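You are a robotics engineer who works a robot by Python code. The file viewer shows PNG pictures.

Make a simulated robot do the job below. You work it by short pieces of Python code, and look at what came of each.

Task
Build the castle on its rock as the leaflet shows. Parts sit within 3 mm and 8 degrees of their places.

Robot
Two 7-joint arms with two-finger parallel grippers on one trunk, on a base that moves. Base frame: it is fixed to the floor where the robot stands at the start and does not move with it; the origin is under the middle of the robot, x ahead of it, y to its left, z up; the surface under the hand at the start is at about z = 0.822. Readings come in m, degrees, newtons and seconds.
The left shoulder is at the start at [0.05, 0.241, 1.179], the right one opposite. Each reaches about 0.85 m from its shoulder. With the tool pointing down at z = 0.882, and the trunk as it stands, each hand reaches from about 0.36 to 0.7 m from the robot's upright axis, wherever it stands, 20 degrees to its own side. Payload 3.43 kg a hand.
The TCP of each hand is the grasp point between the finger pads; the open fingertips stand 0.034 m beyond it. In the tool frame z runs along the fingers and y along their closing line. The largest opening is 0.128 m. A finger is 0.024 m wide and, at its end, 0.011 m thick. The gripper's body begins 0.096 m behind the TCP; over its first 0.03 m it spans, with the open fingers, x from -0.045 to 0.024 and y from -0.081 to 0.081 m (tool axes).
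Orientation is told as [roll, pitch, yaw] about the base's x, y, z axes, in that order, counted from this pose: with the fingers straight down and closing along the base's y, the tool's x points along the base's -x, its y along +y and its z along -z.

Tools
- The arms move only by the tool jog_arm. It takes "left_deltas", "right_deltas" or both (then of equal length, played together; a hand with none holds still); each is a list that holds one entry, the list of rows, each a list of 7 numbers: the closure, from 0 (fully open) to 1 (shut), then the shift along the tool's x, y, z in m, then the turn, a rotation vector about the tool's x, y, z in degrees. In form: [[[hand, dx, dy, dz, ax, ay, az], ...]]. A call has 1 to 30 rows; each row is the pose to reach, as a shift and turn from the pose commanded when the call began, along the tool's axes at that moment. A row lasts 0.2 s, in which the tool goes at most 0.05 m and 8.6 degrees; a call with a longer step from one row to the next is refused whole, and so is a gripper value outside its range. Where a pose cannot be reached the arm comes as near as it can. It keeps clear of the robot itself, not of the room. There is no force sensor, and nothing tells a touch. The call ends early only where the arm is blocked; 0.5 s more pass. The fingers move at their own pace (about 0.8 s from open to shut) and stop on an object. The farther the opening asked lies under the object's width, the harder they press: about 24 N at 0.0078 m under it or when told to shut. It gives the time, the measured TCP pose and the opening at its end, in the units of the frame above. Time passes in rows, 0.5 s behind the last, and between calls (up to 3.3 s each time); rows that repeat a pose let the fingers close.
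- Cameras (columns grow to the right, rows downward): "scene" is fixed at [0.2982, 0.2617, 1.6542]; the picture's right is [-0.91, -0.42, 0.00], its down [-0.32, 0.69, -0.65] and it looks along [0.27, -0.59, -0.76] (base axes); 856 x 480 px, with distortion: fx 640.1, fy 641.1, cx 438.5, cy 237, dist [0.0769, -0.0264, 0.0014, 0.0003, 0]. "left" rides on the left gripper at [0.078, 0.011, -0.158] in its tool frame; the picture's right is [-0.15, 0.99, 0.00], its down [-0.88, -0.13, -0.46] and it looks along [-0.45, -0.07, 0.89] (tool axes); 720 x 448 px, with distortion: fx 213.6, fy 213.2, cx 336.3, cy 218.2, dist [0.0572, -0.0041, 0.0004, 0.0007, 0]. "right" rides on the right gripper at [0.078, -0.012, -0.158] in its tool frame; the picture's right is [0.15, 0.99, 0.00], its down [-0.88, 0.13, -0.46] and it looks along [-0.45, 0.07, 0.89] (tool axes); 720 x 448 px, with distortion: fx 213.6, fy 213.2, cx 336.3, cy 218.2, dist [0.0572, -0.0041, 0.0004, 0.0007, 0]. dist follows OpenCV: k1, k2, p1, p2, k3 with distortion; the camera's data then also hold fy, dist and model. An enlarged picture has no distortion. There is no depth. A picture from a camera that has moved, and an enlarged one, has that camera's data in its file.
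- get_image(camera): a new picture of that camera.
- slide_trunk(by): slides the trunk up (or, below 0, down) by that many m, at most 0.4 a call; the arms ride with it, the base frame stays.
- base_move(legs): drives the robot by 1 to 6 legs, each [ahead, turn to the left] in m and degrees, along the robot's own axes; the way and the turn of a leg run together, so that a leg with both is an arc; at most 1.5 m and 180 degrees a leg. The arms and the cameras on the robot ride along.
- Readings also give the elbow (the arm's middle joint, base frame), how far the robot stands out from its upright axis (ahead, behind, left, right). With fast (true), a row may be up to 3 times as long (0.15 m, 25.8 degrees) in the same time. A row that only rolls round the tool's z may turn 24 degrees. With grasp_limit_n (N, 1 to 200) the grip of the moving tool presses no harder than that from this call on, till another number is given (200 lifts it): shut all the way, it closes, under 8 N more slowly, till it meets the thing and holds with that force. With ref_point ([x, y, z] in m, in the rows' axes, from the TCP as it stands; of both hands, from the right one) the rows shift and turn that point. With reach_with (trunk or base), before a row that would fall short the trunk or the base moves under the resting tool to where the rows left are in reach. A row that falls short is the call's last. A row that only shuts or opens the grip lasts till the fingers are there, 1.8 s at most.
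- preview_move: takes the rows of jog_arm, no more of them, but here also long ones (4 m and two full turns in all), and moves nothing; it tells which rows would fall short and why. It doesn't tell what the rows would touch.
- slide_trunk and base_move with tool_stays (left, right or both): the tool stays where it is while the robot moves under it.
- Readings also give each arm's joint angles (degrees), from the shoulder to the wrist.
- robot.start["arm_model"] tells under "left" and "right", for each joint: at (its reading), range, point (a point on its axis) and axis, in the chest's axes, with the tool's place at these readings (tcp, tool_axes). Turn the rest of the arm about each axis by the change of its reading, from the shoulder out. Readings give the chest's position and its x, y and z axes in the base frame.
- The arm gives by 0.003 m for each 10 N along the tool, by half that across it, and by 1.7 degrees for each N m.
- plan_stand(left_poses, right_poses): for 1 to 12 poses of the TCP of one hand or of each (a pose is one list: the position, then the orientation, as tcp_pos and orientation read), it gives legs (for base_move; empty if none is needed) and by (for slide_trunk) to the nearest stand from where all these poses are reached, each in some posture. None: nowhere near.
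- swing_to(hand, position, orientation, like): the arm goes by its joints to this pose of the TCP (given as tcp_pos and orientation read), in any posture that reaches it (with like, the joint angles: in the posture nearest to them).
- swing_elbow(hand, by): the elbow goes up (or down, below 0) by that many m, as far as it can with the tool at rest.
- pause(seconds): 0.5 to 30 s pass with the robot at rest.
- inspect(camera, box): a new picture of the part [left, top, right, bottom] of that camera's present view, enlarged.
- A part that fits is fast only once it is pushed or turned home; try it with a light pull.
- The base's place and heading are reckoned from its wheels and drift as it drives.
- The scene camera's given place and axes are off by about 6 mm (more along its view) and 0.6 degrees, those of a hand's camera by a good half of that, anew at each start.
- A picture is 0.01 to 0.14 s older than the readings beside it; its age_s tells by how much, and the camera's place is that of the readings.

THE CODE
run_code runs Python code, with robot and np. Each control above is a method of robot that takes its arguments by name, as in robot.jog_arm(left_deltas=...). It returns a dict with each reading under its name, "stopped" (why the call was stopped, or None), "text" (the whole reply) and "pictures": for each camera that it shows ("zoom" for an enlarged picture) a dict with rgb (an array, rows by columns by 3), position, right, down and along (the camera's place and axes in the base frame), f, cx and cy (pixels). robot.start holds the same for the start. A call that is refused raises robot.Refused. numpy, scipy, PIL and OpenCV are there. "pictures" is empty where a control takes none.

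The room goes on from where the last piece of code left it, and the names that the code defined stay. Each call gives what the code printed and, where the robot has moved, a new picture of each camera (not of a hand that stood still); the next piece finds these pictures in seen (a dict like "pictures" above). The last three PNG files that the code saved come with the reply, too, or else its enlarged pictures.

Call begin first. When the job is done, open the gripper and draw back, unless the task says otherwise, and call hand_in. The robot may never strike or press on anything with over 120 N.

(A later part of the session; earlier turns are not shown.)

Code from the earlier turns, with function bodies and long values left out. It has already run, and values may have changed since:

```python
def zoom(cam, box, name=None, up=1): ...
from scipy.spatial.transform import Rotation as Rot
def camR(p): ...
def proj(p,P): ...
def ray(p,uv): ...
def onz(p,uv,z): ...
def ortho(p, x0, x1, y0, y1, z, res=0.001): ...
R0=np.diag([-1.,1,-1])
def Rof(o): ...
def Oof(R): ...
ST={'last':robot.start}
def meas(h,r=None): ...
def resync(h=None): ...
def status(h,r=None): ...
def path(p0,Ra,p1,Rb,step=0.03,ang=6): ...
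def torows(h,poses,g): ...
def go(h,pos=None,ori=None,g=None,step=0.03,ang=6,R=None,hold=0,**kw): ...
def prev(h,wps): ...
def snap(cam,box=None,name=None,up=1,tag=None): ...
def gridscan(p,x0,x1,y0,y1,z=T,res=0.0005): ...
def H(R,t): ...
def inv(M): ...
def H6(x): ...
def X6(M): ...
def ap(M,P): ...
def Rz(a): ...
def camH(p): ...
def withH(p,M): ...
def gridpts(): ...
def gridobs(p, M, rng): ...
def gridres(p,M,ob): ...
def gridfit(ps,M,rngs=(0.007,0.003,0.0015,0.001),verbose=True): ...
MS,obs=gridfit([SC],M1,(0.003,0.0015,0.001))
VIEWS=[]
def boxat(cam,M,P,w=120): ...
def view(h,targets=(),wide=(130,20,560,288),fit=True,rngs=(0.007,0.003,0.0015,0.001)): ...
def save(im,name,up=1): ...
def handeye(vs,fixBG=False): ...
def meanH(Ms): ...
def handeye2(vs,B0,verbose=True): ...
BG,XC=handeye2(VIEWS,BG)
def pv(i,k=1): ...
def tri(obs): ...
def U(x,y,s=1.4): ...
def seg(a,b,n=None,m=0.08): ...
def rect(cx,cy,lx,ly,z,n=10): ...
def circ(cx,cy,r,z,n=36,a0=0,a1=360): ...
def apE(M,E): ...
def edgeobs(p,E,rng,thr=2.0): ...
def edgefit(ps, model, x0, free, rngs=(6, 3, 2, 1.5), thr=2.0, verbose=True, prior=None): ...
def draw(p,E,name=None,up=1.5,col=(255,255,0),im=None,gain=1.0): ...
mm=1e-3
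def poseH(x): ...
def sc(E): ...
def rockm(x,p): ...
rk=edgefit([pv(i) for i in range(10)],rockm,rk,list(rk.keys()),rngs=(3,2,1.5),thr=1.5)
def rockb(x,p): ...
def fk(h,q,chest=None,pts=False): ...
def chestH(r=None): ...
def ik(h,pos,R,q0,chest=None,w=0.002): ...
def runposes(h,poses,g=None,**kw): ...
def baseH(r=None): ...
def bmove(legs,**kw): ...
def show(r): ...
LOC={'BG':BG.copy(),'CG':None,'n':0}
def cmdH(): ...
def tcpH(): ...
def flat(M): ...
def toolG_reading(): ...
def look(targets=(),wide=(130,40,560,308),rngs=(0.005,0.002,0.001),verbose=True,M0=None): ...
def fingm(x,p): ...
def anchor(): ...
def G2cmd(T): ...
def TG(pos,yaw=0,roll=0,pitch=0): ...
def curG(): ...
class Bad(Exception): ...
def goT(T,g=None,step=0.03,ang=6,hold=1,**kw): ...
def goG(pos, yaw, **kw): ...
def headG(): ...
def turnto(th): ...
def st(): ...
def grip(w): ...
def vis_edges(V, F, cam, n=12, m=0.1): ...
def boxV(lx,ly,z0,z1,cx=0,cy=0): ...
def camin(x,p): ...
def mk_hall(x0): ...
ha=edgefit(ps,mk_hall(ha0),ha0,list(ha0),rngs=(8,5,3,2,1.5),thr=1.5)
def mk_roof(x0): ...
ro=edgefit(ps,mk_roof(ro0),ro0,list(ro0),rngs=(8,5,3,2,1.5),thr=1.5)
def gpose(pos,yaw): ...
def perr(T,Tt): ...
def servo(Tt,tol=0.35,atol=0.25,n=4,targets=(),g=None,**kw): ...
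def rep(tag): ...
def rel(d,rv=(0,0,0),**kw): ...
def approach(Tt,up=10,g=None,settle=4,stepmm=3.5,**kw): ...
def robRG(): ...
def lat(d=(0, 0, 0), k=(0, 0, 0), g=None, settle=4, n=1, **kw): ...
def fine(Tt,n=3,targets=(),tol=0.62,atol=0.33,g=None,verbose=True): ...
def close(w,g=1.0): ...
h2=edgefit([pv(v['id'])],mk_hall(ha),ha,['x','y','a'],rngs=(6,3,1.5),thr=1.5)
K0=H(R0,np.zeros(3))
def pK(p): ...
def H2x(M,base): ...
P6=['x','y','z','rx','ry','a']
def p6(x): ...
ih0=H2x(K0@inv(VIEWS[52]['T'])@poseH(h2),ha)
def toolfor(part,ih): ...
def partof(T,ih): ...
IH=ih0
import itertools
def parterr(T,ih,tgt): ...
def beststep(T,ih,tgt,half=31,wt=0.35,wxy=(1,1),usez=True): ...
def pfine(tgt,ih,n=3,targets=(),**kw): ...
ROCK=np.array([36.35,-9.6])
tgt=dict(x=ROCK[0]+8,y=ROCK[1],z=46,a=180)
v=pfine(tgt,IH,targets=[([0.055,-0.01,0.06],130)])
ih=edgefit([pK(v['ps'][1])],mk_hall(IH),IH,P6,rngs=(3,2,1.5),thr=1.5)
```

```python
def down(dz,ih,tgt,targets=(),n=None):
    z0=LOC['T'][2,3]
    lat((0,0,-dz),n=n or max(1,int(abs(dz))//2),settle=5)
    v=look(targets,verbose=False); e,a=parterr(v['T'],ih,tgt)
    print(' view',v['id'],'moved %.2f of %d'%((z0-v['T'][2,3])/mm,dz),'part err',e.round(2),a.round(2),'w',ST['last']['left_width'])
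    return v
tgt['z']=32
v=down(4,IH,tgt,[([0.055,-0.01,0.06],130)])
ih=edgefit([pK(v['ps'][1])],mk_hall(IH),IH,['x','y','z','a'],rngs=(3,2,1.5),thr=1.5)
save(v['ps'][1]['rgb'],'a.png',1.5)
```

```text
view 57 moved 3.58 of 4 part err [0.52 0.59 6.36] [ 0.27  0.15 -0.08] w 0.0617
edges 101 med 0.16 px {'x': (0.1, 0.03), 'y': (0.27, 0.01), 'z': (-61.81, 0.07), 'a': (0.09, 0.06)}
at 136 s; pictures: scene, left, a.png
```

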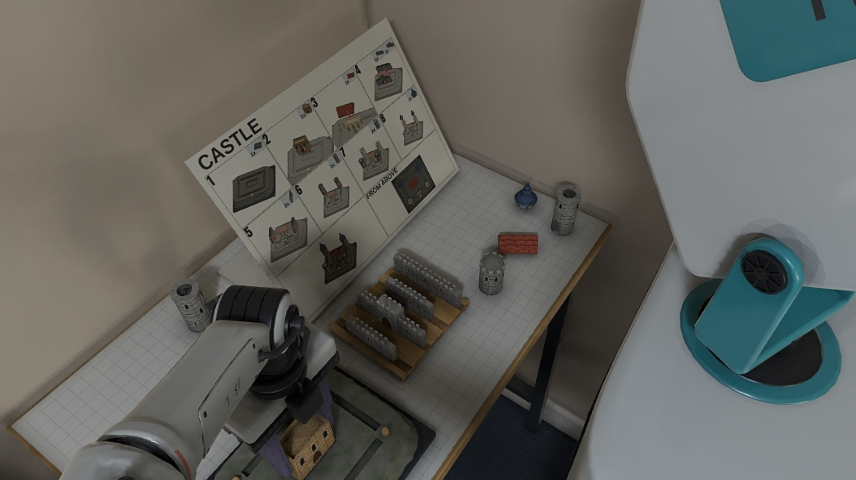

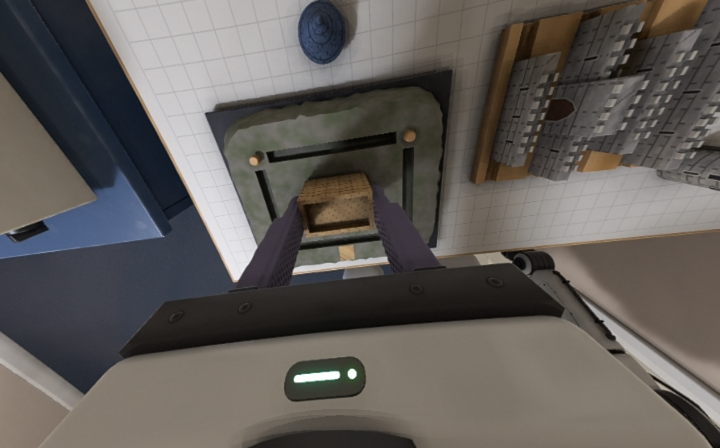

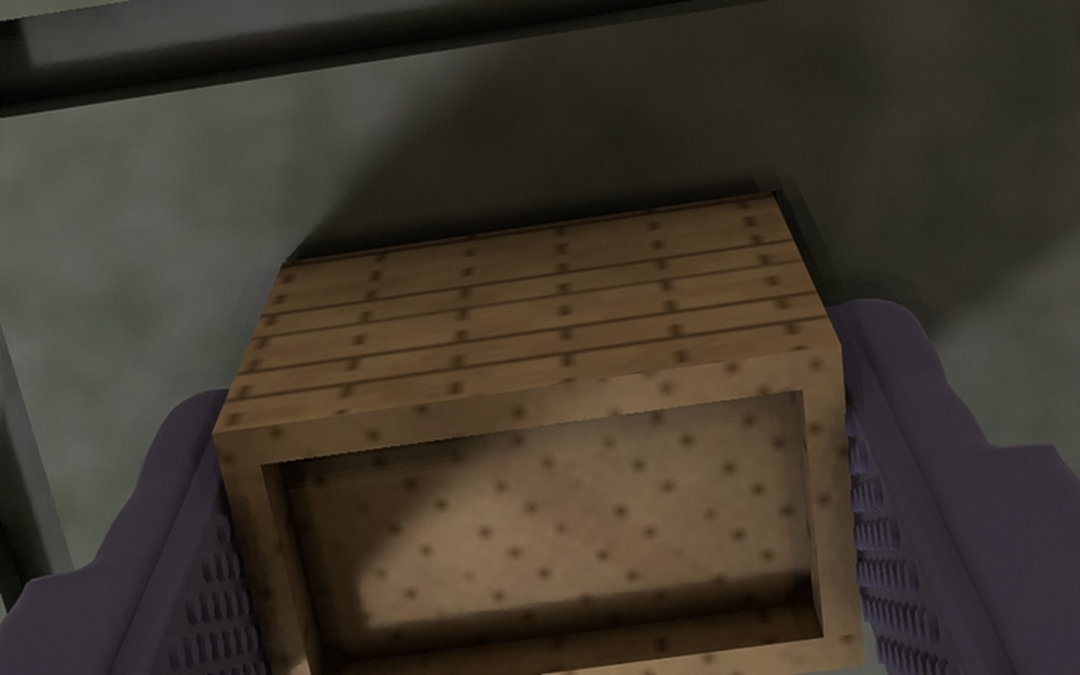

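```python
v=down(4,IH,tgt)
v=down(3,IH,tgt)
v=down(2,IH,tgt,[([0.055,-0.01,0.06],130)])
ih=edgefit([pK(v['ps'][1])],mk_hall(IH),IH,['x','y','z','a'],rngs=(3,2,1.5),thr=1.5)
save(v['ps'][1]['rgb'],'a.png',1.5)
```

```text
view 58 moved 4.60 of 4 part err [ 0.46 -0.02  1.76] [ 0.34  0.15 -0.06] w 0.0617
 view 59 moved 1.57 of 3 part err [ 0.47 -0.06  0.2 ] [ 0.29  0.06 -0.05] w 0.0617
 view 60 moved 0.16 of 2 part err [ 0.48 -0.02  0.04] [ 0.01  0.05 -0.05] w 0.0617
edges 112 med 0.15 px {'x': (0.08, 0.03), 'y': (0.28, 0.01), 'z': (-61.79, 0.07), 'a': (0.11, 0.05)}
at 140 s; pictures: scene, left, a.png
```

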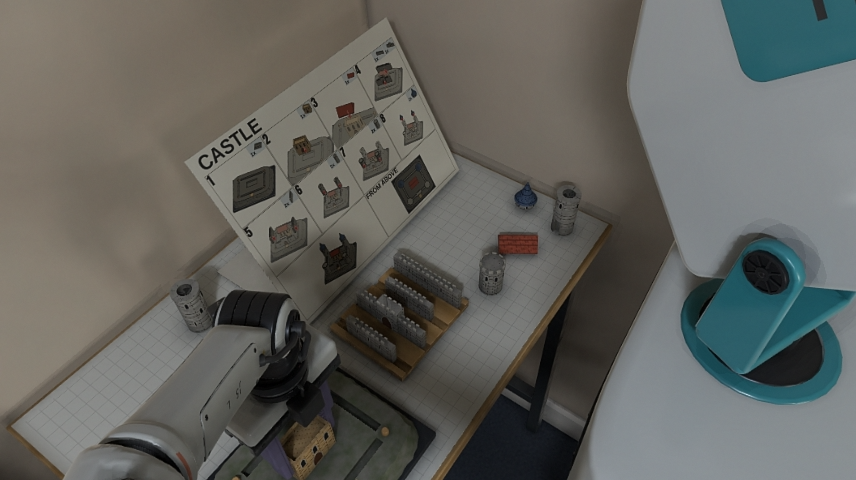

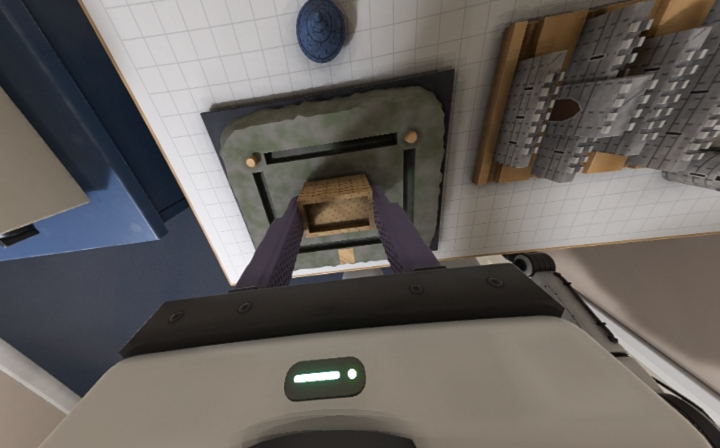

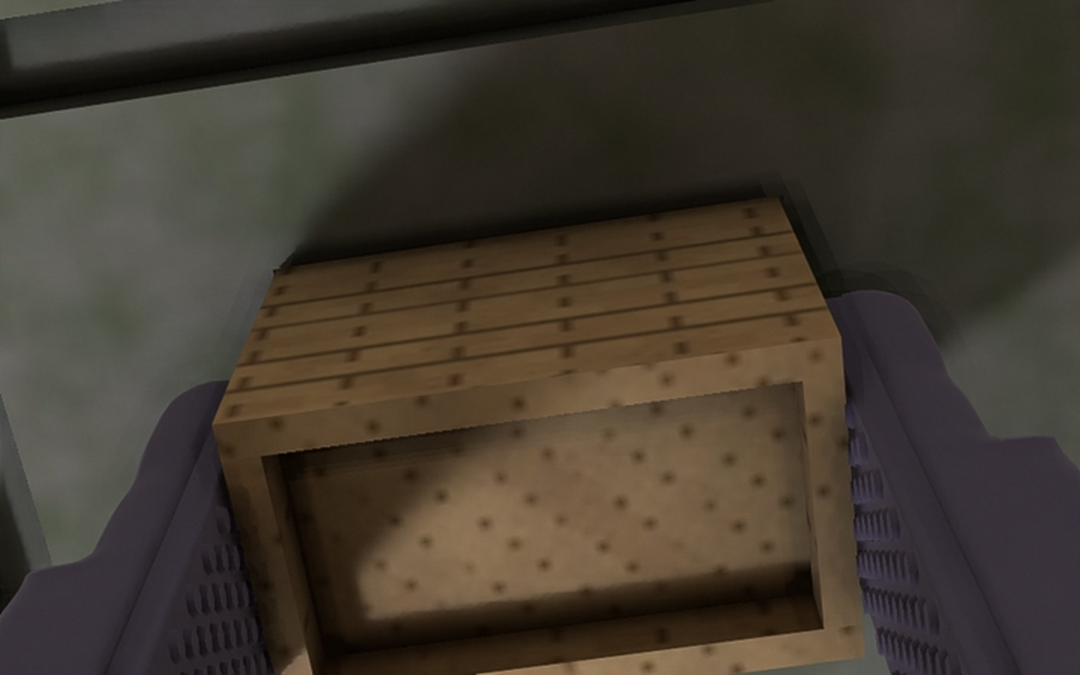

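```python
lat((0,0,3),n=2)
go('left',g=grip(63),hold=2); go('left',g=grip(80),hold=2)
lat((0,0,60),n=6)
goG([20,-10,200],100); goG([20,-10,190],0)
v=look([([0.044,-0.01,0.07],150)])
hp=dict(ha); hp.update(x=44.8,y=-9.6,z=32,a=0)
def mk_halltop(x,p): return apE(poseH(x),sc(np.vstack([rect(0,0,36,62,58,12),rect(0,0,27.9,53.9,58,12)])))
hp=edgefit([pv(v['id'])],mk_halltop,hp,['x','y','z','a'],rngs=(4,2,1.5),thr=1.5)
draw(pv(v['id']),mk_halltop(hp,None),'a.png',gain=1.5)
def carry(z=215,yaw=None):
    # carry pose in robot axes
    P=ap(inv(LOC['BG'])@baseH(),[0.43,0.13,0]); goG([P[0]/mm,P[1]/mm,z],headG() if yaw is None else yaw)
carry(); turnto(-55)
goG([ro['x']-5,ro['y']+10,150],ro['a'],g=grip(80)); st()
v=look([([0.012,-0.48,0.015],120)],rngs=(0.008,0.004,0.002,0.001))
r2=edgefit([pv(v['id'])],mk_roof(ro),ro,['x','y','a'],rngs=(4,2,1.5),thr=1.5)
```

```text
view 61 n 498 r 0.05 prior err [-0.7  0.1  0.4] toolG [ 19.63  -9.91 186.93] [-0.1   0.03  0.16]
edges 96 med 0.06 px {'x': (44.83, 0.07), 'y': (-8.87, 0.02), 'z': (32.34, 0.16), 'a': (0.02, 0.07)}
base [0.1435, -0.0422, -66.6] stands out [0.476, 0.28, 0.46, 0.388] stopped None
headG -55.8 baseG [-0.387  -0.1671] toolG [ -41. -450.  215.] [ -0.   0. -56.]
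toolG(read) [   7.2 -470.7  148.4] [ -0.2  -0.1 -56. ] w 0.0806 q [104.9, 34.9, -105.2, 97.1, -78.7, 82.1, -120.4] elbG [ 0.12 -0.2   0.42]
view 62 n 525 r 0.10 prior err [2.3 3.  0.2] toolG [   9.45 -467.64  148.59] [ -0.01  -0.26 -55.58]
edges 81 med 0.17 px {'x': (12.11, 0.03), 'y': (-479.5, 0.03), 'a': (-56.11, 0.1)}
at 157 s; pictures: scene, right, left, a.png
```

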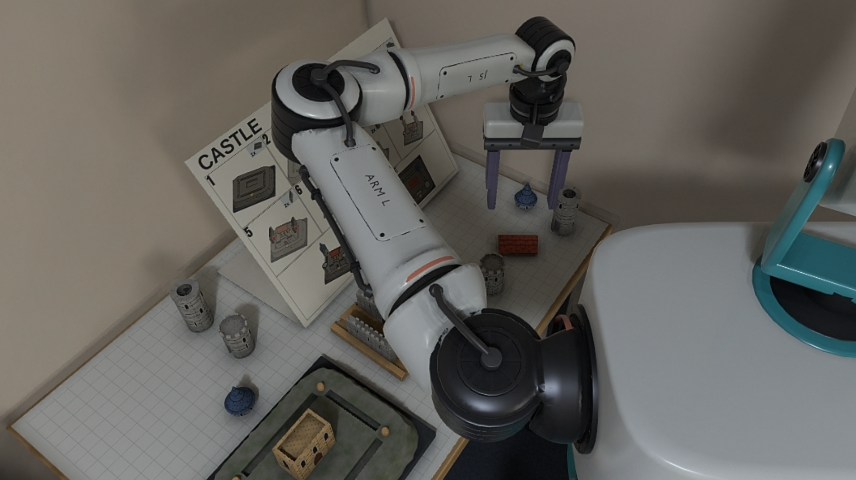

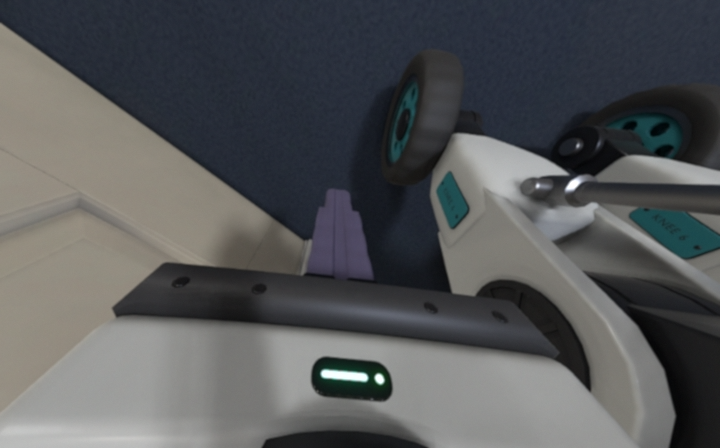

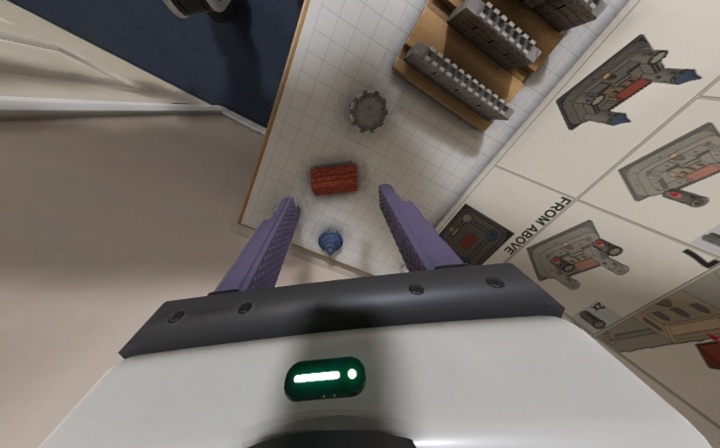

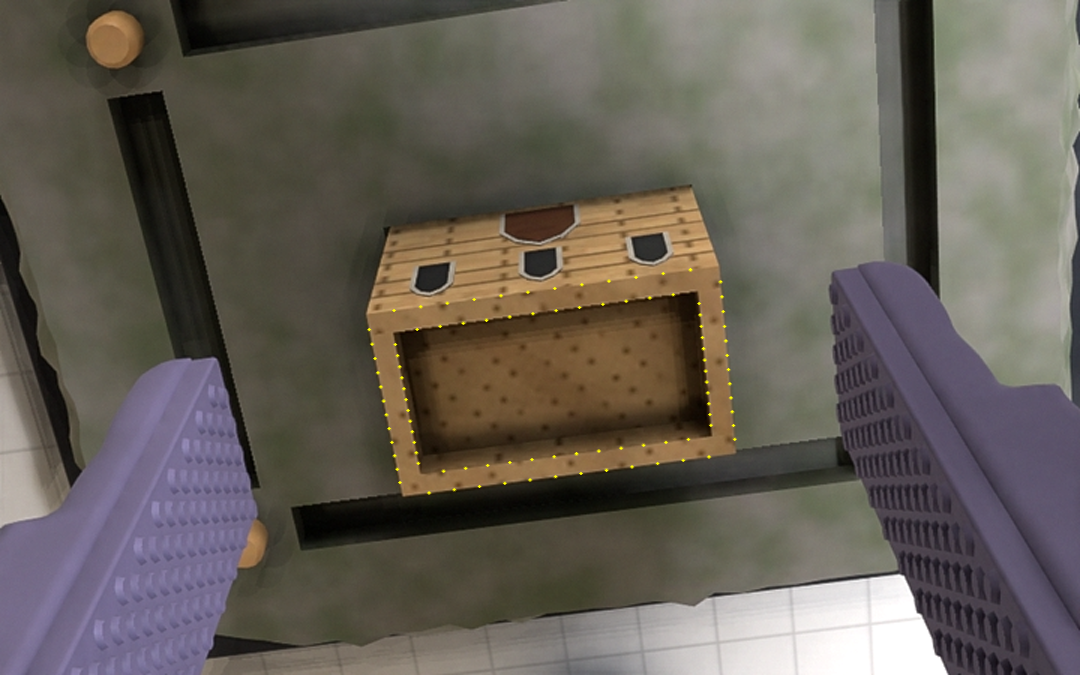

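```python
Tt=gpose([12.1,-479.5,75],ro['a']); goT(Tt,step=0.015,hold=3)
v=look([([0.012,-0.48,0.015],200)]); save(v['ps'][1]['rgb'],'b.png',1.3)
Tt=gpose([12.1,-479.5,41],ro['a']); goT(Tt,step=0.008,hold=4)
v=fine(Tt)
close(64)
v=look([([0.012,-0.48,0.018],120)]); vg=v['id']
r2=edgefit([pv(v['id'])],mk_roof(ro),ro,['x','y','a'],rngs=(6,3,1.5),thr=1.5)
IH=H2x(K0@inv(v['T'])@poseH(r2),ro); print(p6(IH))
lat((0,0,25),n=5)
v=look([([0.012,-0.48,0.043],120)])
for i in (vg,v['id']): ih=edgefit([pK(VIEWS[i]['ps'][1])],mk_roof(IH),IH,P6,rngs=(3,2,1.5),thr=1.5)
draw(pK(v['ps'][1]),mk_roof(IH)(IH,None),'a.png',gain=1.8)
```

```text
view 63 n 517 r 0.12 prior err [-1.1 -0.3 -1.6] toolG [  11.62 -478.53   76.7 ] [  0.03  -0.12 -56.09]
 fine 64 errG [-0.11 -1.6  -0.05] [-0.12 -0.04  0.05]
 fine 65 errG [ 0.22 -0.18 -1.  ] [-0.12 -0.04  0.06]
 fine 66 errG [0.71 0.11 0.51] [-0.12 -0.03  0.06]
 fine 67 errG [-0.16 -0.48  0.44] [-0.11 -0.04  0.05]
width 0.0632
view 68 n 334 r 0.03 prior err [ 0.5  0.4 -0.7] toolG [  11.73 -480.44   41.6 ] [ -0.08   0.17 -56.4 ]
edges 81 med 0.37 px {'x': (11.82, 0.02), 'y': (-479.76, 0.02), 'a': (-55.98, 0.09)}
[ -0.4    0.51 -41.61   0.08  -0.17   0.42]
view 69 n 333 r 0.05 prior err [0.3 0.9 0.5] toolG [  12.52 -479.8    65.55] [ -0.03   0.18 -56.39]
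edges 81 med 0.39 px {'x': (-0.43, 0.08), 'y': (0.51, 0.04), 'z': (-41.35, 0.12), 'rx': (0.08, 0.14), 'ry': (-0.37, 0.1), 'a': (0.35, 0.09)}
edges 81 med 0.28 px {'x': (-0.28, 0.07), 'y': (0.41, 0.07), 'z': (-41.37, 0.12), 'rx': (-0.14, 0.23), 'ry': (-0.67, 0.09), 'a': (0.15, 0.14)}
at 170 s; pictures: scene, left, b.png, a.png
```

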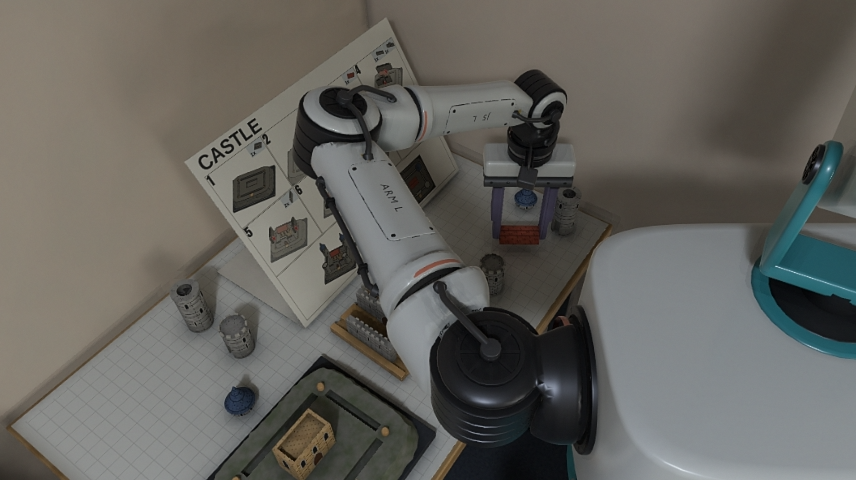

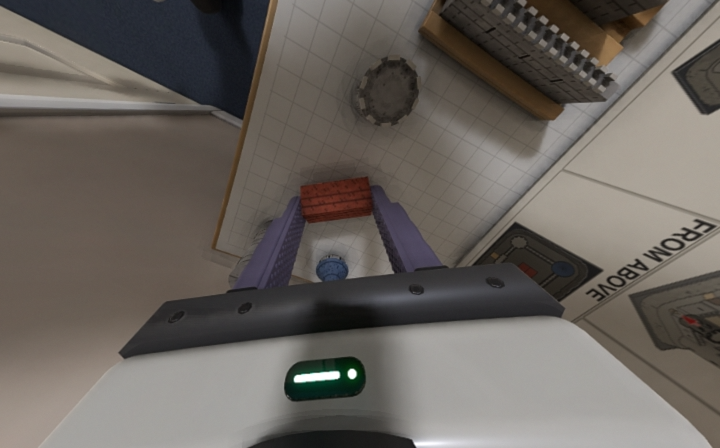

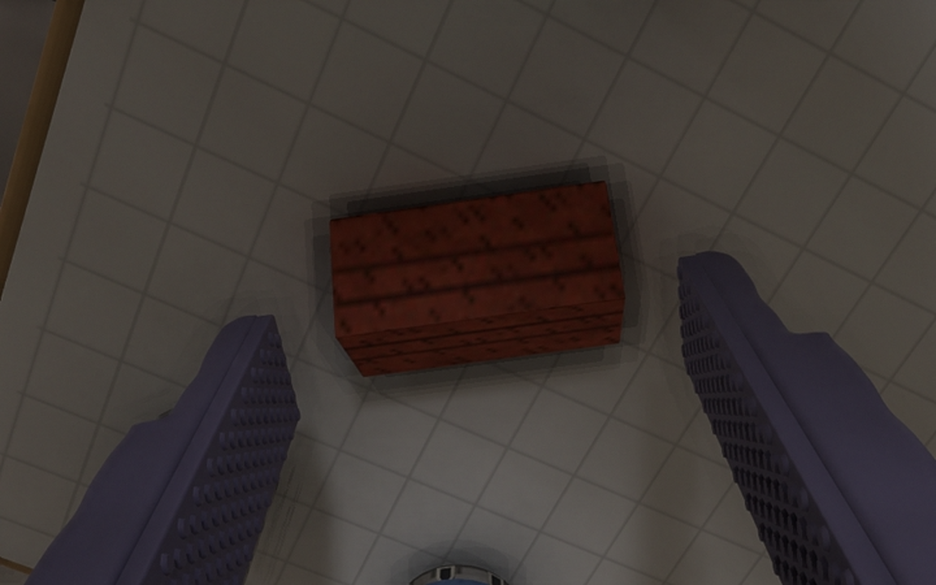

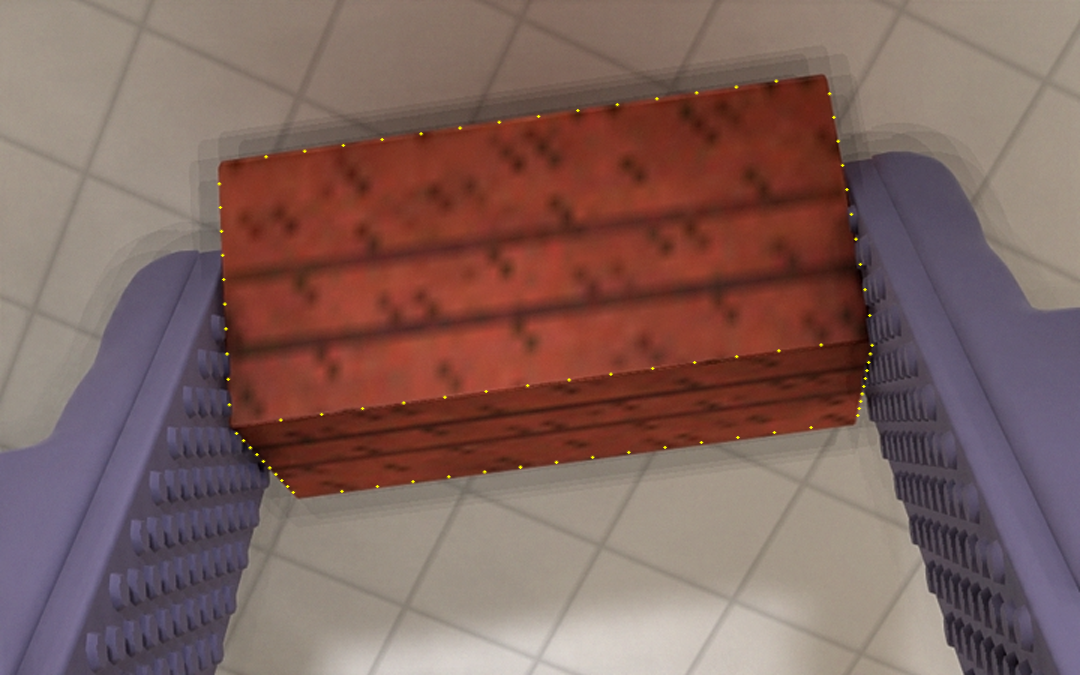

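```python
IH=dict(IH); IH.update(x=-0.35,y=0.45,a=0.25,ry=-0.3,rx=0)
lat((0,0,130),n=7)
carry(); turnto(4)
goG([44.9,-8.9,175],0)
v=look([([0.044,-0.01,0.09],170)],rngs=(0.008,0.004,0.002,0.001)); st()
hp2=edgefit([pv(v['id'])],mk_halltop,hp,['x','y','a'],rngs=(3,2,1.5),thr=1.5)
tgt=dict(x=44.9,y=-8.9,z=97,a=0)
goT(toolfor(tgt,IH),step=0.01,hold=4); v=look()
tgt['z']=92
goT(toolfor(tgt,IH),step=0.01,hold=4)
v=pfine(tgt,IH,targets=[([0.035,-0.01,0.09],130)])
ih=edgefit([pK(v['ps'][1])],mk_roof(IH),IH,P6,rngs=(3,2,1.5),thr=1.5)
draw(pv(v['id']),mk_halltop(hp,None),'a.png',gain=1.5)
z=snap('scene',boxat('scene',MS,[0.035,-0.01,0.09],143),'b.png',1.3)
```

```text
base [0.145, -0.0385, -6.0] stands out [0.475, 0.28, 0.462, 0.387] stopped None
headG 5.2 baseG [-0.3854 -0.1622] toolG [ 30.   1. 215.] [0. 0. 5.]
view 70 n 481 r 0.05 prior err [-0.6 -5.2  0.6] toolG [ 44.53 -14.87 176.1 ] [-0.32 -0.16 -0.54]
toolG(read) [ 44.5 -14.9 176.1] [-0.3 -0.1 -0.5] w 0.0632 q [107.6, 31.6, -102.4, 101.7, -75.8, 83.9, -117.3] elbG [-0.11  0.24  0.44]
edges 51 med 0.08 px {'x': (44.77, 0.03), 'y': (-8.91, 0.04), 'a': (0.08, 0.11)}
view 71 n 342 r 0.04 prior err [ 0.2  0.7 -0.9] toolG [ 45.51 -10.2  137.11] [ 0.07  0.15 -0.49]
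 view 72 part err [0.93 0.86 0.9 ] [0.49 0.13 0.25] step [-1.  0. -1.] [-2.  0.  0.] -> [-0.01  0.06 -0.11] [-0.51  0.05  0.25]
 view 73 part err [-0.23  0.91 -0.48] [-0.63 -0.03  0.25] step [ 0. -1.  0.] [0. 0. 0.] -> [-0.15 -0.09 -0.48] [-0.63 -0.03  0.25]
 view 74 part err [ 0.18  0.5  -0.69] [-0.63 -0.02  0.24] step [ 0. -1.  1.] [1. 0. 0.] -> [ 0.23 -0.14  0.31] [-0.13  0.02  0.24]
 view 75 part err [ 0.74 -0.28  0.22] [-0.22  0.25  0.24] step [-1.  0.  0.] [ 1. -1.  0.] -> [0.07 0.03 0.21] [ 0.32 -0.21  0.24]
edges 79 med 0.16 px {'x': (-0.21, 0.07), 'y': (0.47, 0.04), 'z': (-41.39, 0.13), 'rx': (-0.0, 0.15), 'ry': (-0.85, 0.08), 'a': (0.18, 0.09)}
at 184 s; pictures: scene, right, left, a.png, b.png
```

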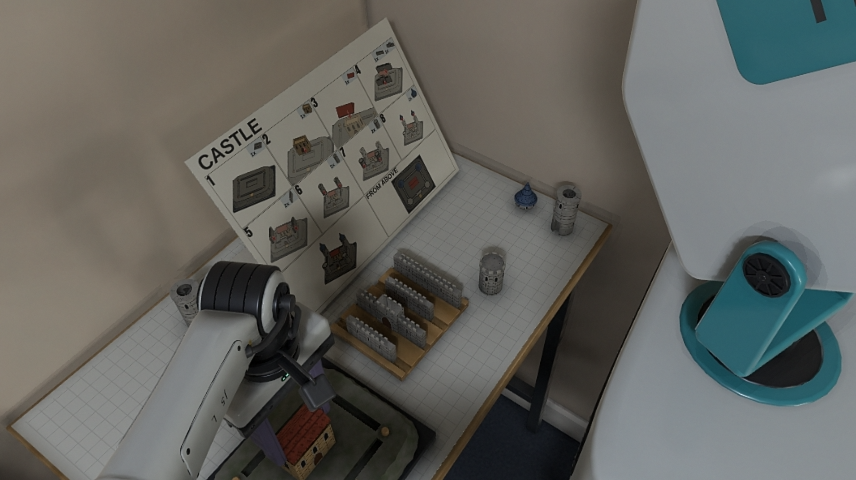

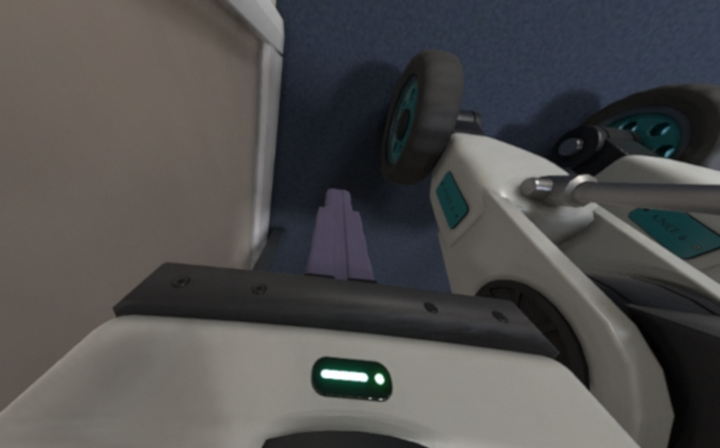

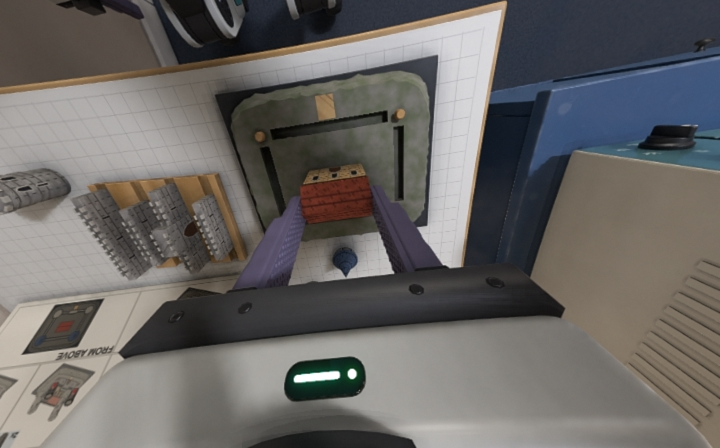

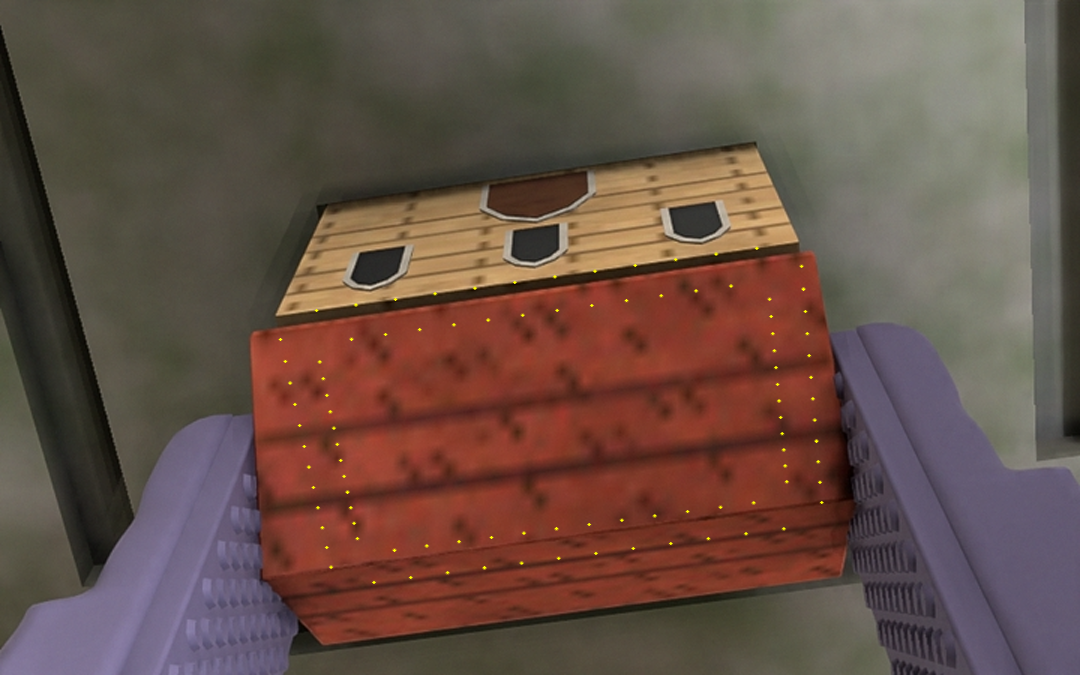

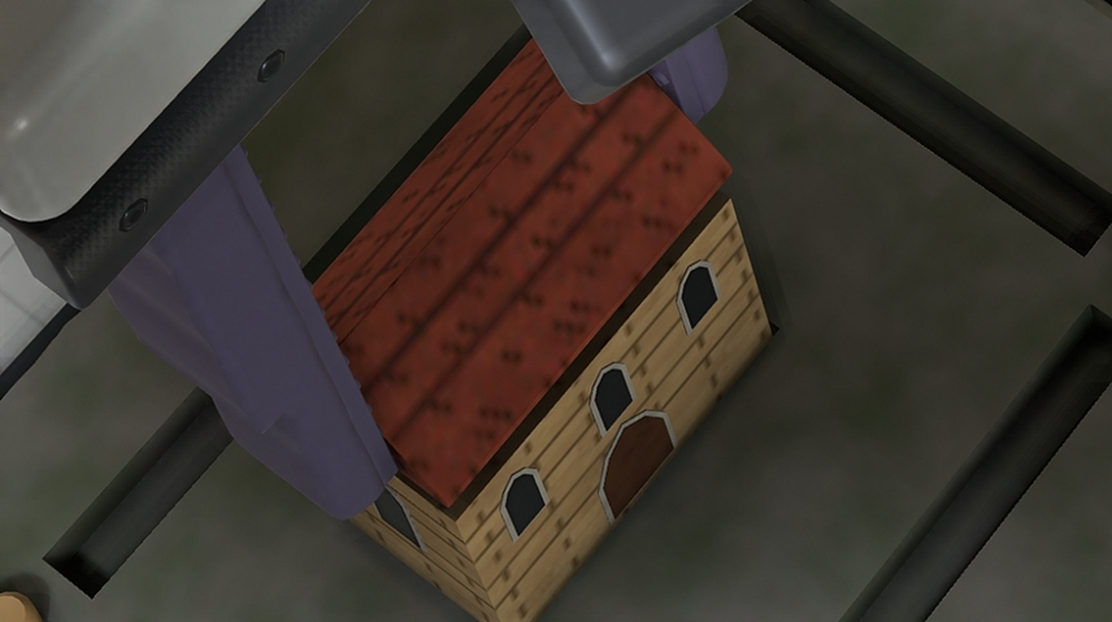

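```python
lat((-1,0,0),settle=5); v=look(verbose=False); print(parterr(v['T'],IH,tgt))
tgt['z']=84
v=down(4,IH,tgt,[([0.035,-0.01,0.09],130)])
ih=edgefit([pK(v['ps'][1])],mk_roof(IH),IH,P6,rngs=(3,2,1.5),thr=1.5)
save(v['ps'][1]['rgb'],'a.png',1.2)
```

```text
(array([-0.5453, -1.0706,  1.3627]), array([-0.2212,  0.2568,  0.2465]))
 view 77 moved 4.12 of 4 part err [-0.92 -0.59  5.25] [-0.22  0.27  0.24] w 0.0632
edges 81 med 0.21 px {'x': (-0.2, 0.08), 'y': (0.47, 0.04), 'z': (-41.38, 0.13), 'rx': (0.07, 0.15), 'ry': (-0.84, 0.08), 'a': (0.22, 0.09)}
at 187 s; pictures: scene, a.png
```

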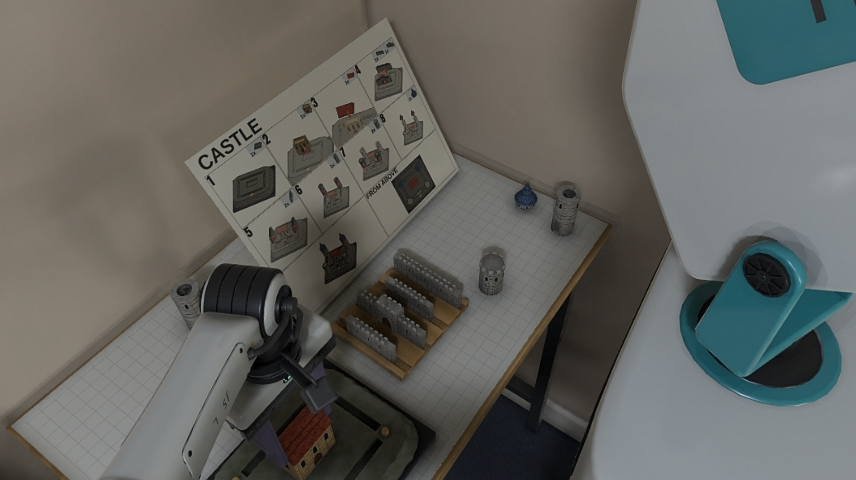

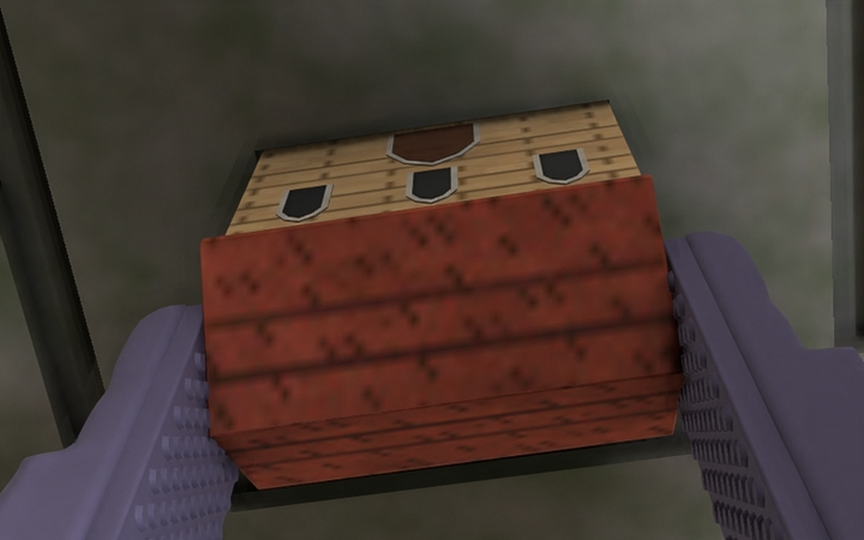

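```python
v=down(2,IH,tgt)
v=down(2,IH,tgt)
e,a=parterr(v['T'],IH,tgt)
if e[2]<2: v=down(3,IH,tgt,[([0.035,-0.01,0.09],130)])
else: v=look([([0.035,-0.01,0.09],130)])
ih=edgefit([pK(v['ps'][1])],mk_roof(IH),IH,P6,rngs=(3,2,1.5),thr=1.5)
z=snap('scene',boxat('scene',MS,[0.035,-0.01,0.09],143),'b.png',1.2)
```

```text
view 78 moved 1.89 of 2 part err [-1.4  -0.92  3.35] [-0.21  0.26  0.25] w 0.0632
 view 79 moved 2.28 of 2 part err [-1.38 -0.97  1.07] [-0.22  0.27  0.24] w 0.0632
 view 80 moved 1.00 of 3 part err [-1.18 -1.06  0.07] [-0.12  0.08  0.28] w 0.0632
edges 77 med 0.17 px {'x': (-0.14, 0.08), 'y': (0.46, 0.04), 'z': (-41.46, 0.14), 'rx': (0.0, 0.16), 'ry': (-0.87, 0.08), 'a': (0.2, 0.09)}
at 191 s; pictures: scene, left, b.png
```

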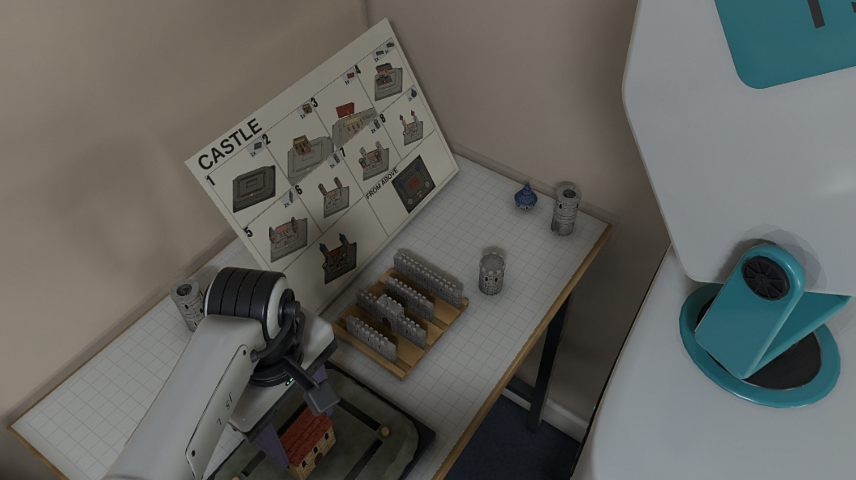

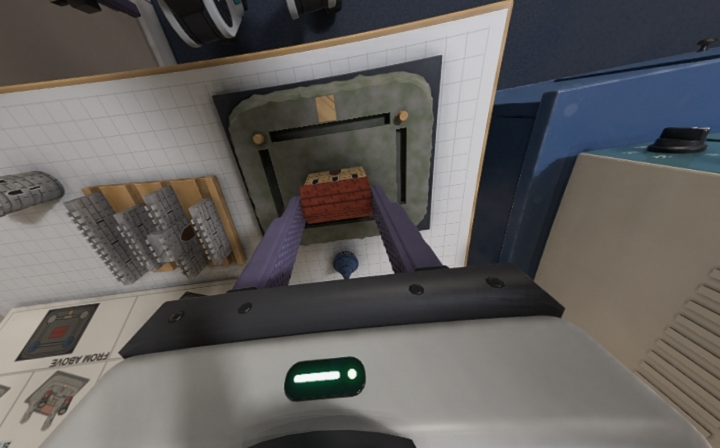

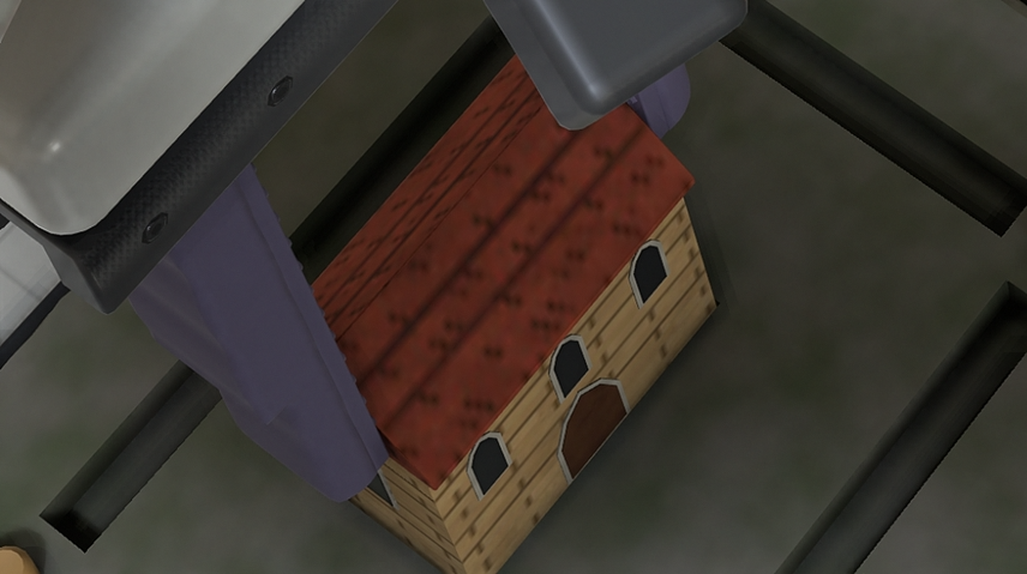

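```python
lat((0,0,2),n=1)
go('left',g=grip(65),hold=2); go('left',g=grip(82),hold=2)
lat((0,0,70),n=6)
v=look([([0.044,-0.01,0.09],150)])
rp=dict(ro); rp.update(x=43.7,y=-10,z=84,a=0)
rp=edgefit([pv(v['id'])],mk_roof(rp),rp,['x','y','z','a','rx','ry'],rngs=(4,2,1.5),thr=1.5)
carry(); turnto(-22)
goG([95,-300,150],-3,g=grip(128))
v1=look([([0.085,-0.30,0.04],190)],rngs=(0.008,0.004,0.002,0.001)); st()
goG([115,-210,150],-3)
v2=look([([0.085,-0.21,0.04],190)])
goG([85,-260,150],90)
v3=look([([0.085,-0.30,0.04],190),([0.085,-0.21,0.04],170)])
save(v1['ps'][1]['rgb'],'a.png',1.5);save(v2['ps'][1]['rgb'],'b.png',1.5);save(v3['ps'][1]['rgb'],'c.png',1.5)
```

```text
view 81 n 559 r 0.05 prior err [ 0.8  0.2 -0.7] toolG [ 44.37 -10.1  196.  ] [-0.07  0.45  0.01]
Traceback (most recent call last):
  File "code48", line 7, in <module>
    rp=edgefit([pv(v['id'])],mk_roof(rp),rp,['x','y','z','a','rx','ry'],rngs=(4,2,1.5),thr=1.5)
  File "code14", line 40, in edgefit
    s=least_squares(f,[x[k] for k in free],loss='cauchy',f_scale=max(0.4,rng/4),x_scale='jac',diff_step=None)
                       ~^^^
KeyError: 'rx'
at 196 s; pictures: scene, left, 320_zoom.png, 321_zoom.png
```

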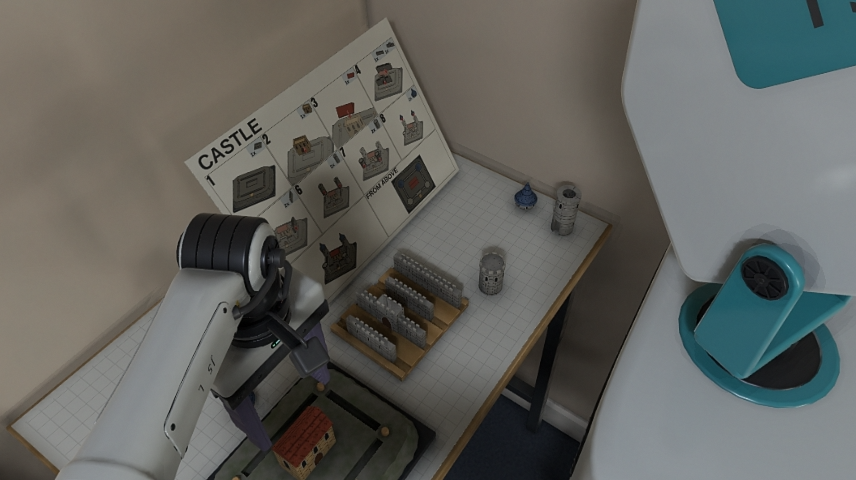

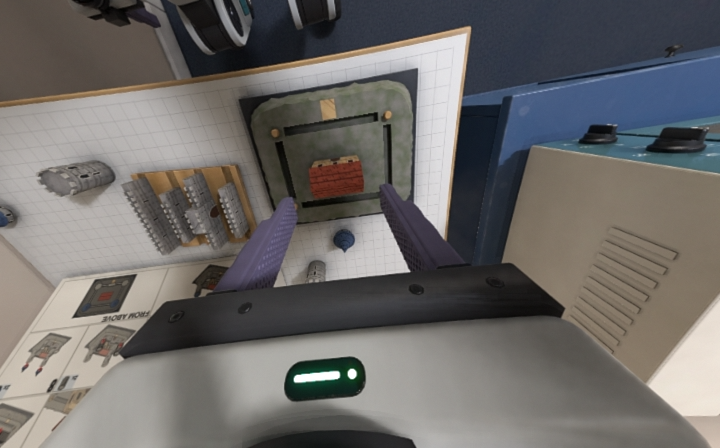

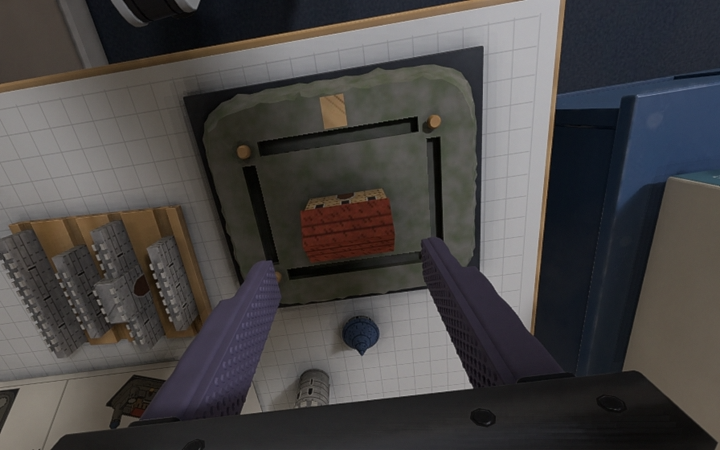

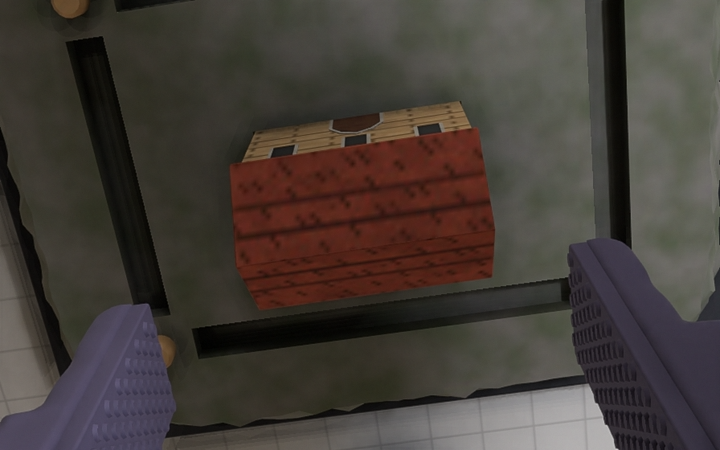

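```python
rp.update(rx=0,ry=0)
rp=edgefit([pv(v['id'])],mk_roof(rp),rp,['x','y','z','a','rx','ry'],rngs=(4,2,1.5),thr=1.5)
carry(); turnto(-22)
goG([95,-300,150],-3,g=grip(128))
v1=look([([0.085,-0.30,0.04],190)],rngs=(0.008,0.004,0.002,0.001)); st()
goG([115,-210,150],-3)
v2=look([([0.085,-0.21,0.04],190)])
goG([85,-260,150],90)
v3=look([([0.085,-0.30,0.04],190),([0.085,-0.21,0.04],170)])
save(v1['ps'][1]['rgb'],'a.png',1.5);save(v2['ps'][1]['rgb'],'b.png',1.5);save(v3['ps'][1]['rgb'],'c.png',1.5)
```

```text
edges 81 med 0.20 px {'x': (43.59, 0.09), 'y': (-9.65, 0.08), 'z': (84.2, 0.22), 'a': (0.12, 0.12), 'rx': (-0.31, 0.27), 'ry': (-0.4, 0.16)}
base [0.1459, -0.0427, -33.0] stands out [0.478, 0.28, 0.466, 0.387] stopped None
headG -22.5 baseG [-0.3848 -0.1665] toolG [  62. -206.  215.] [ -0.   0. -23.]
view 82 n 776 r 0.06 prior err [ 0.8  2.3 -0.5] toolG [  95.83 -299.    148.3 ] [ 0.18  0.14 -2.69]
toolG(read) [  95.8 -299.   148.3] [ 0.2  0.2 -2.7] w 0.1276 q [103.4, 17.1, -104.5, 82.3, -75.6, 81.8, -98.0] elbG [ 0.05 -0.    0.42]
view 83 n 639 r 0.06 prior err [-0.   0.1  0.5] toolG [ 114.25 -210.09  149.64] [-0.3  -0.11 -2.75]
view 84 n 480 r 0.12 prior err [ 0.6  0.  -0.4] toolG [  87.17 -259.54  151.6 ] [ 0.1  -0.16 89.92]
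at 205 s; pictures: scene, right, left, a.png, b.png, c.png
```

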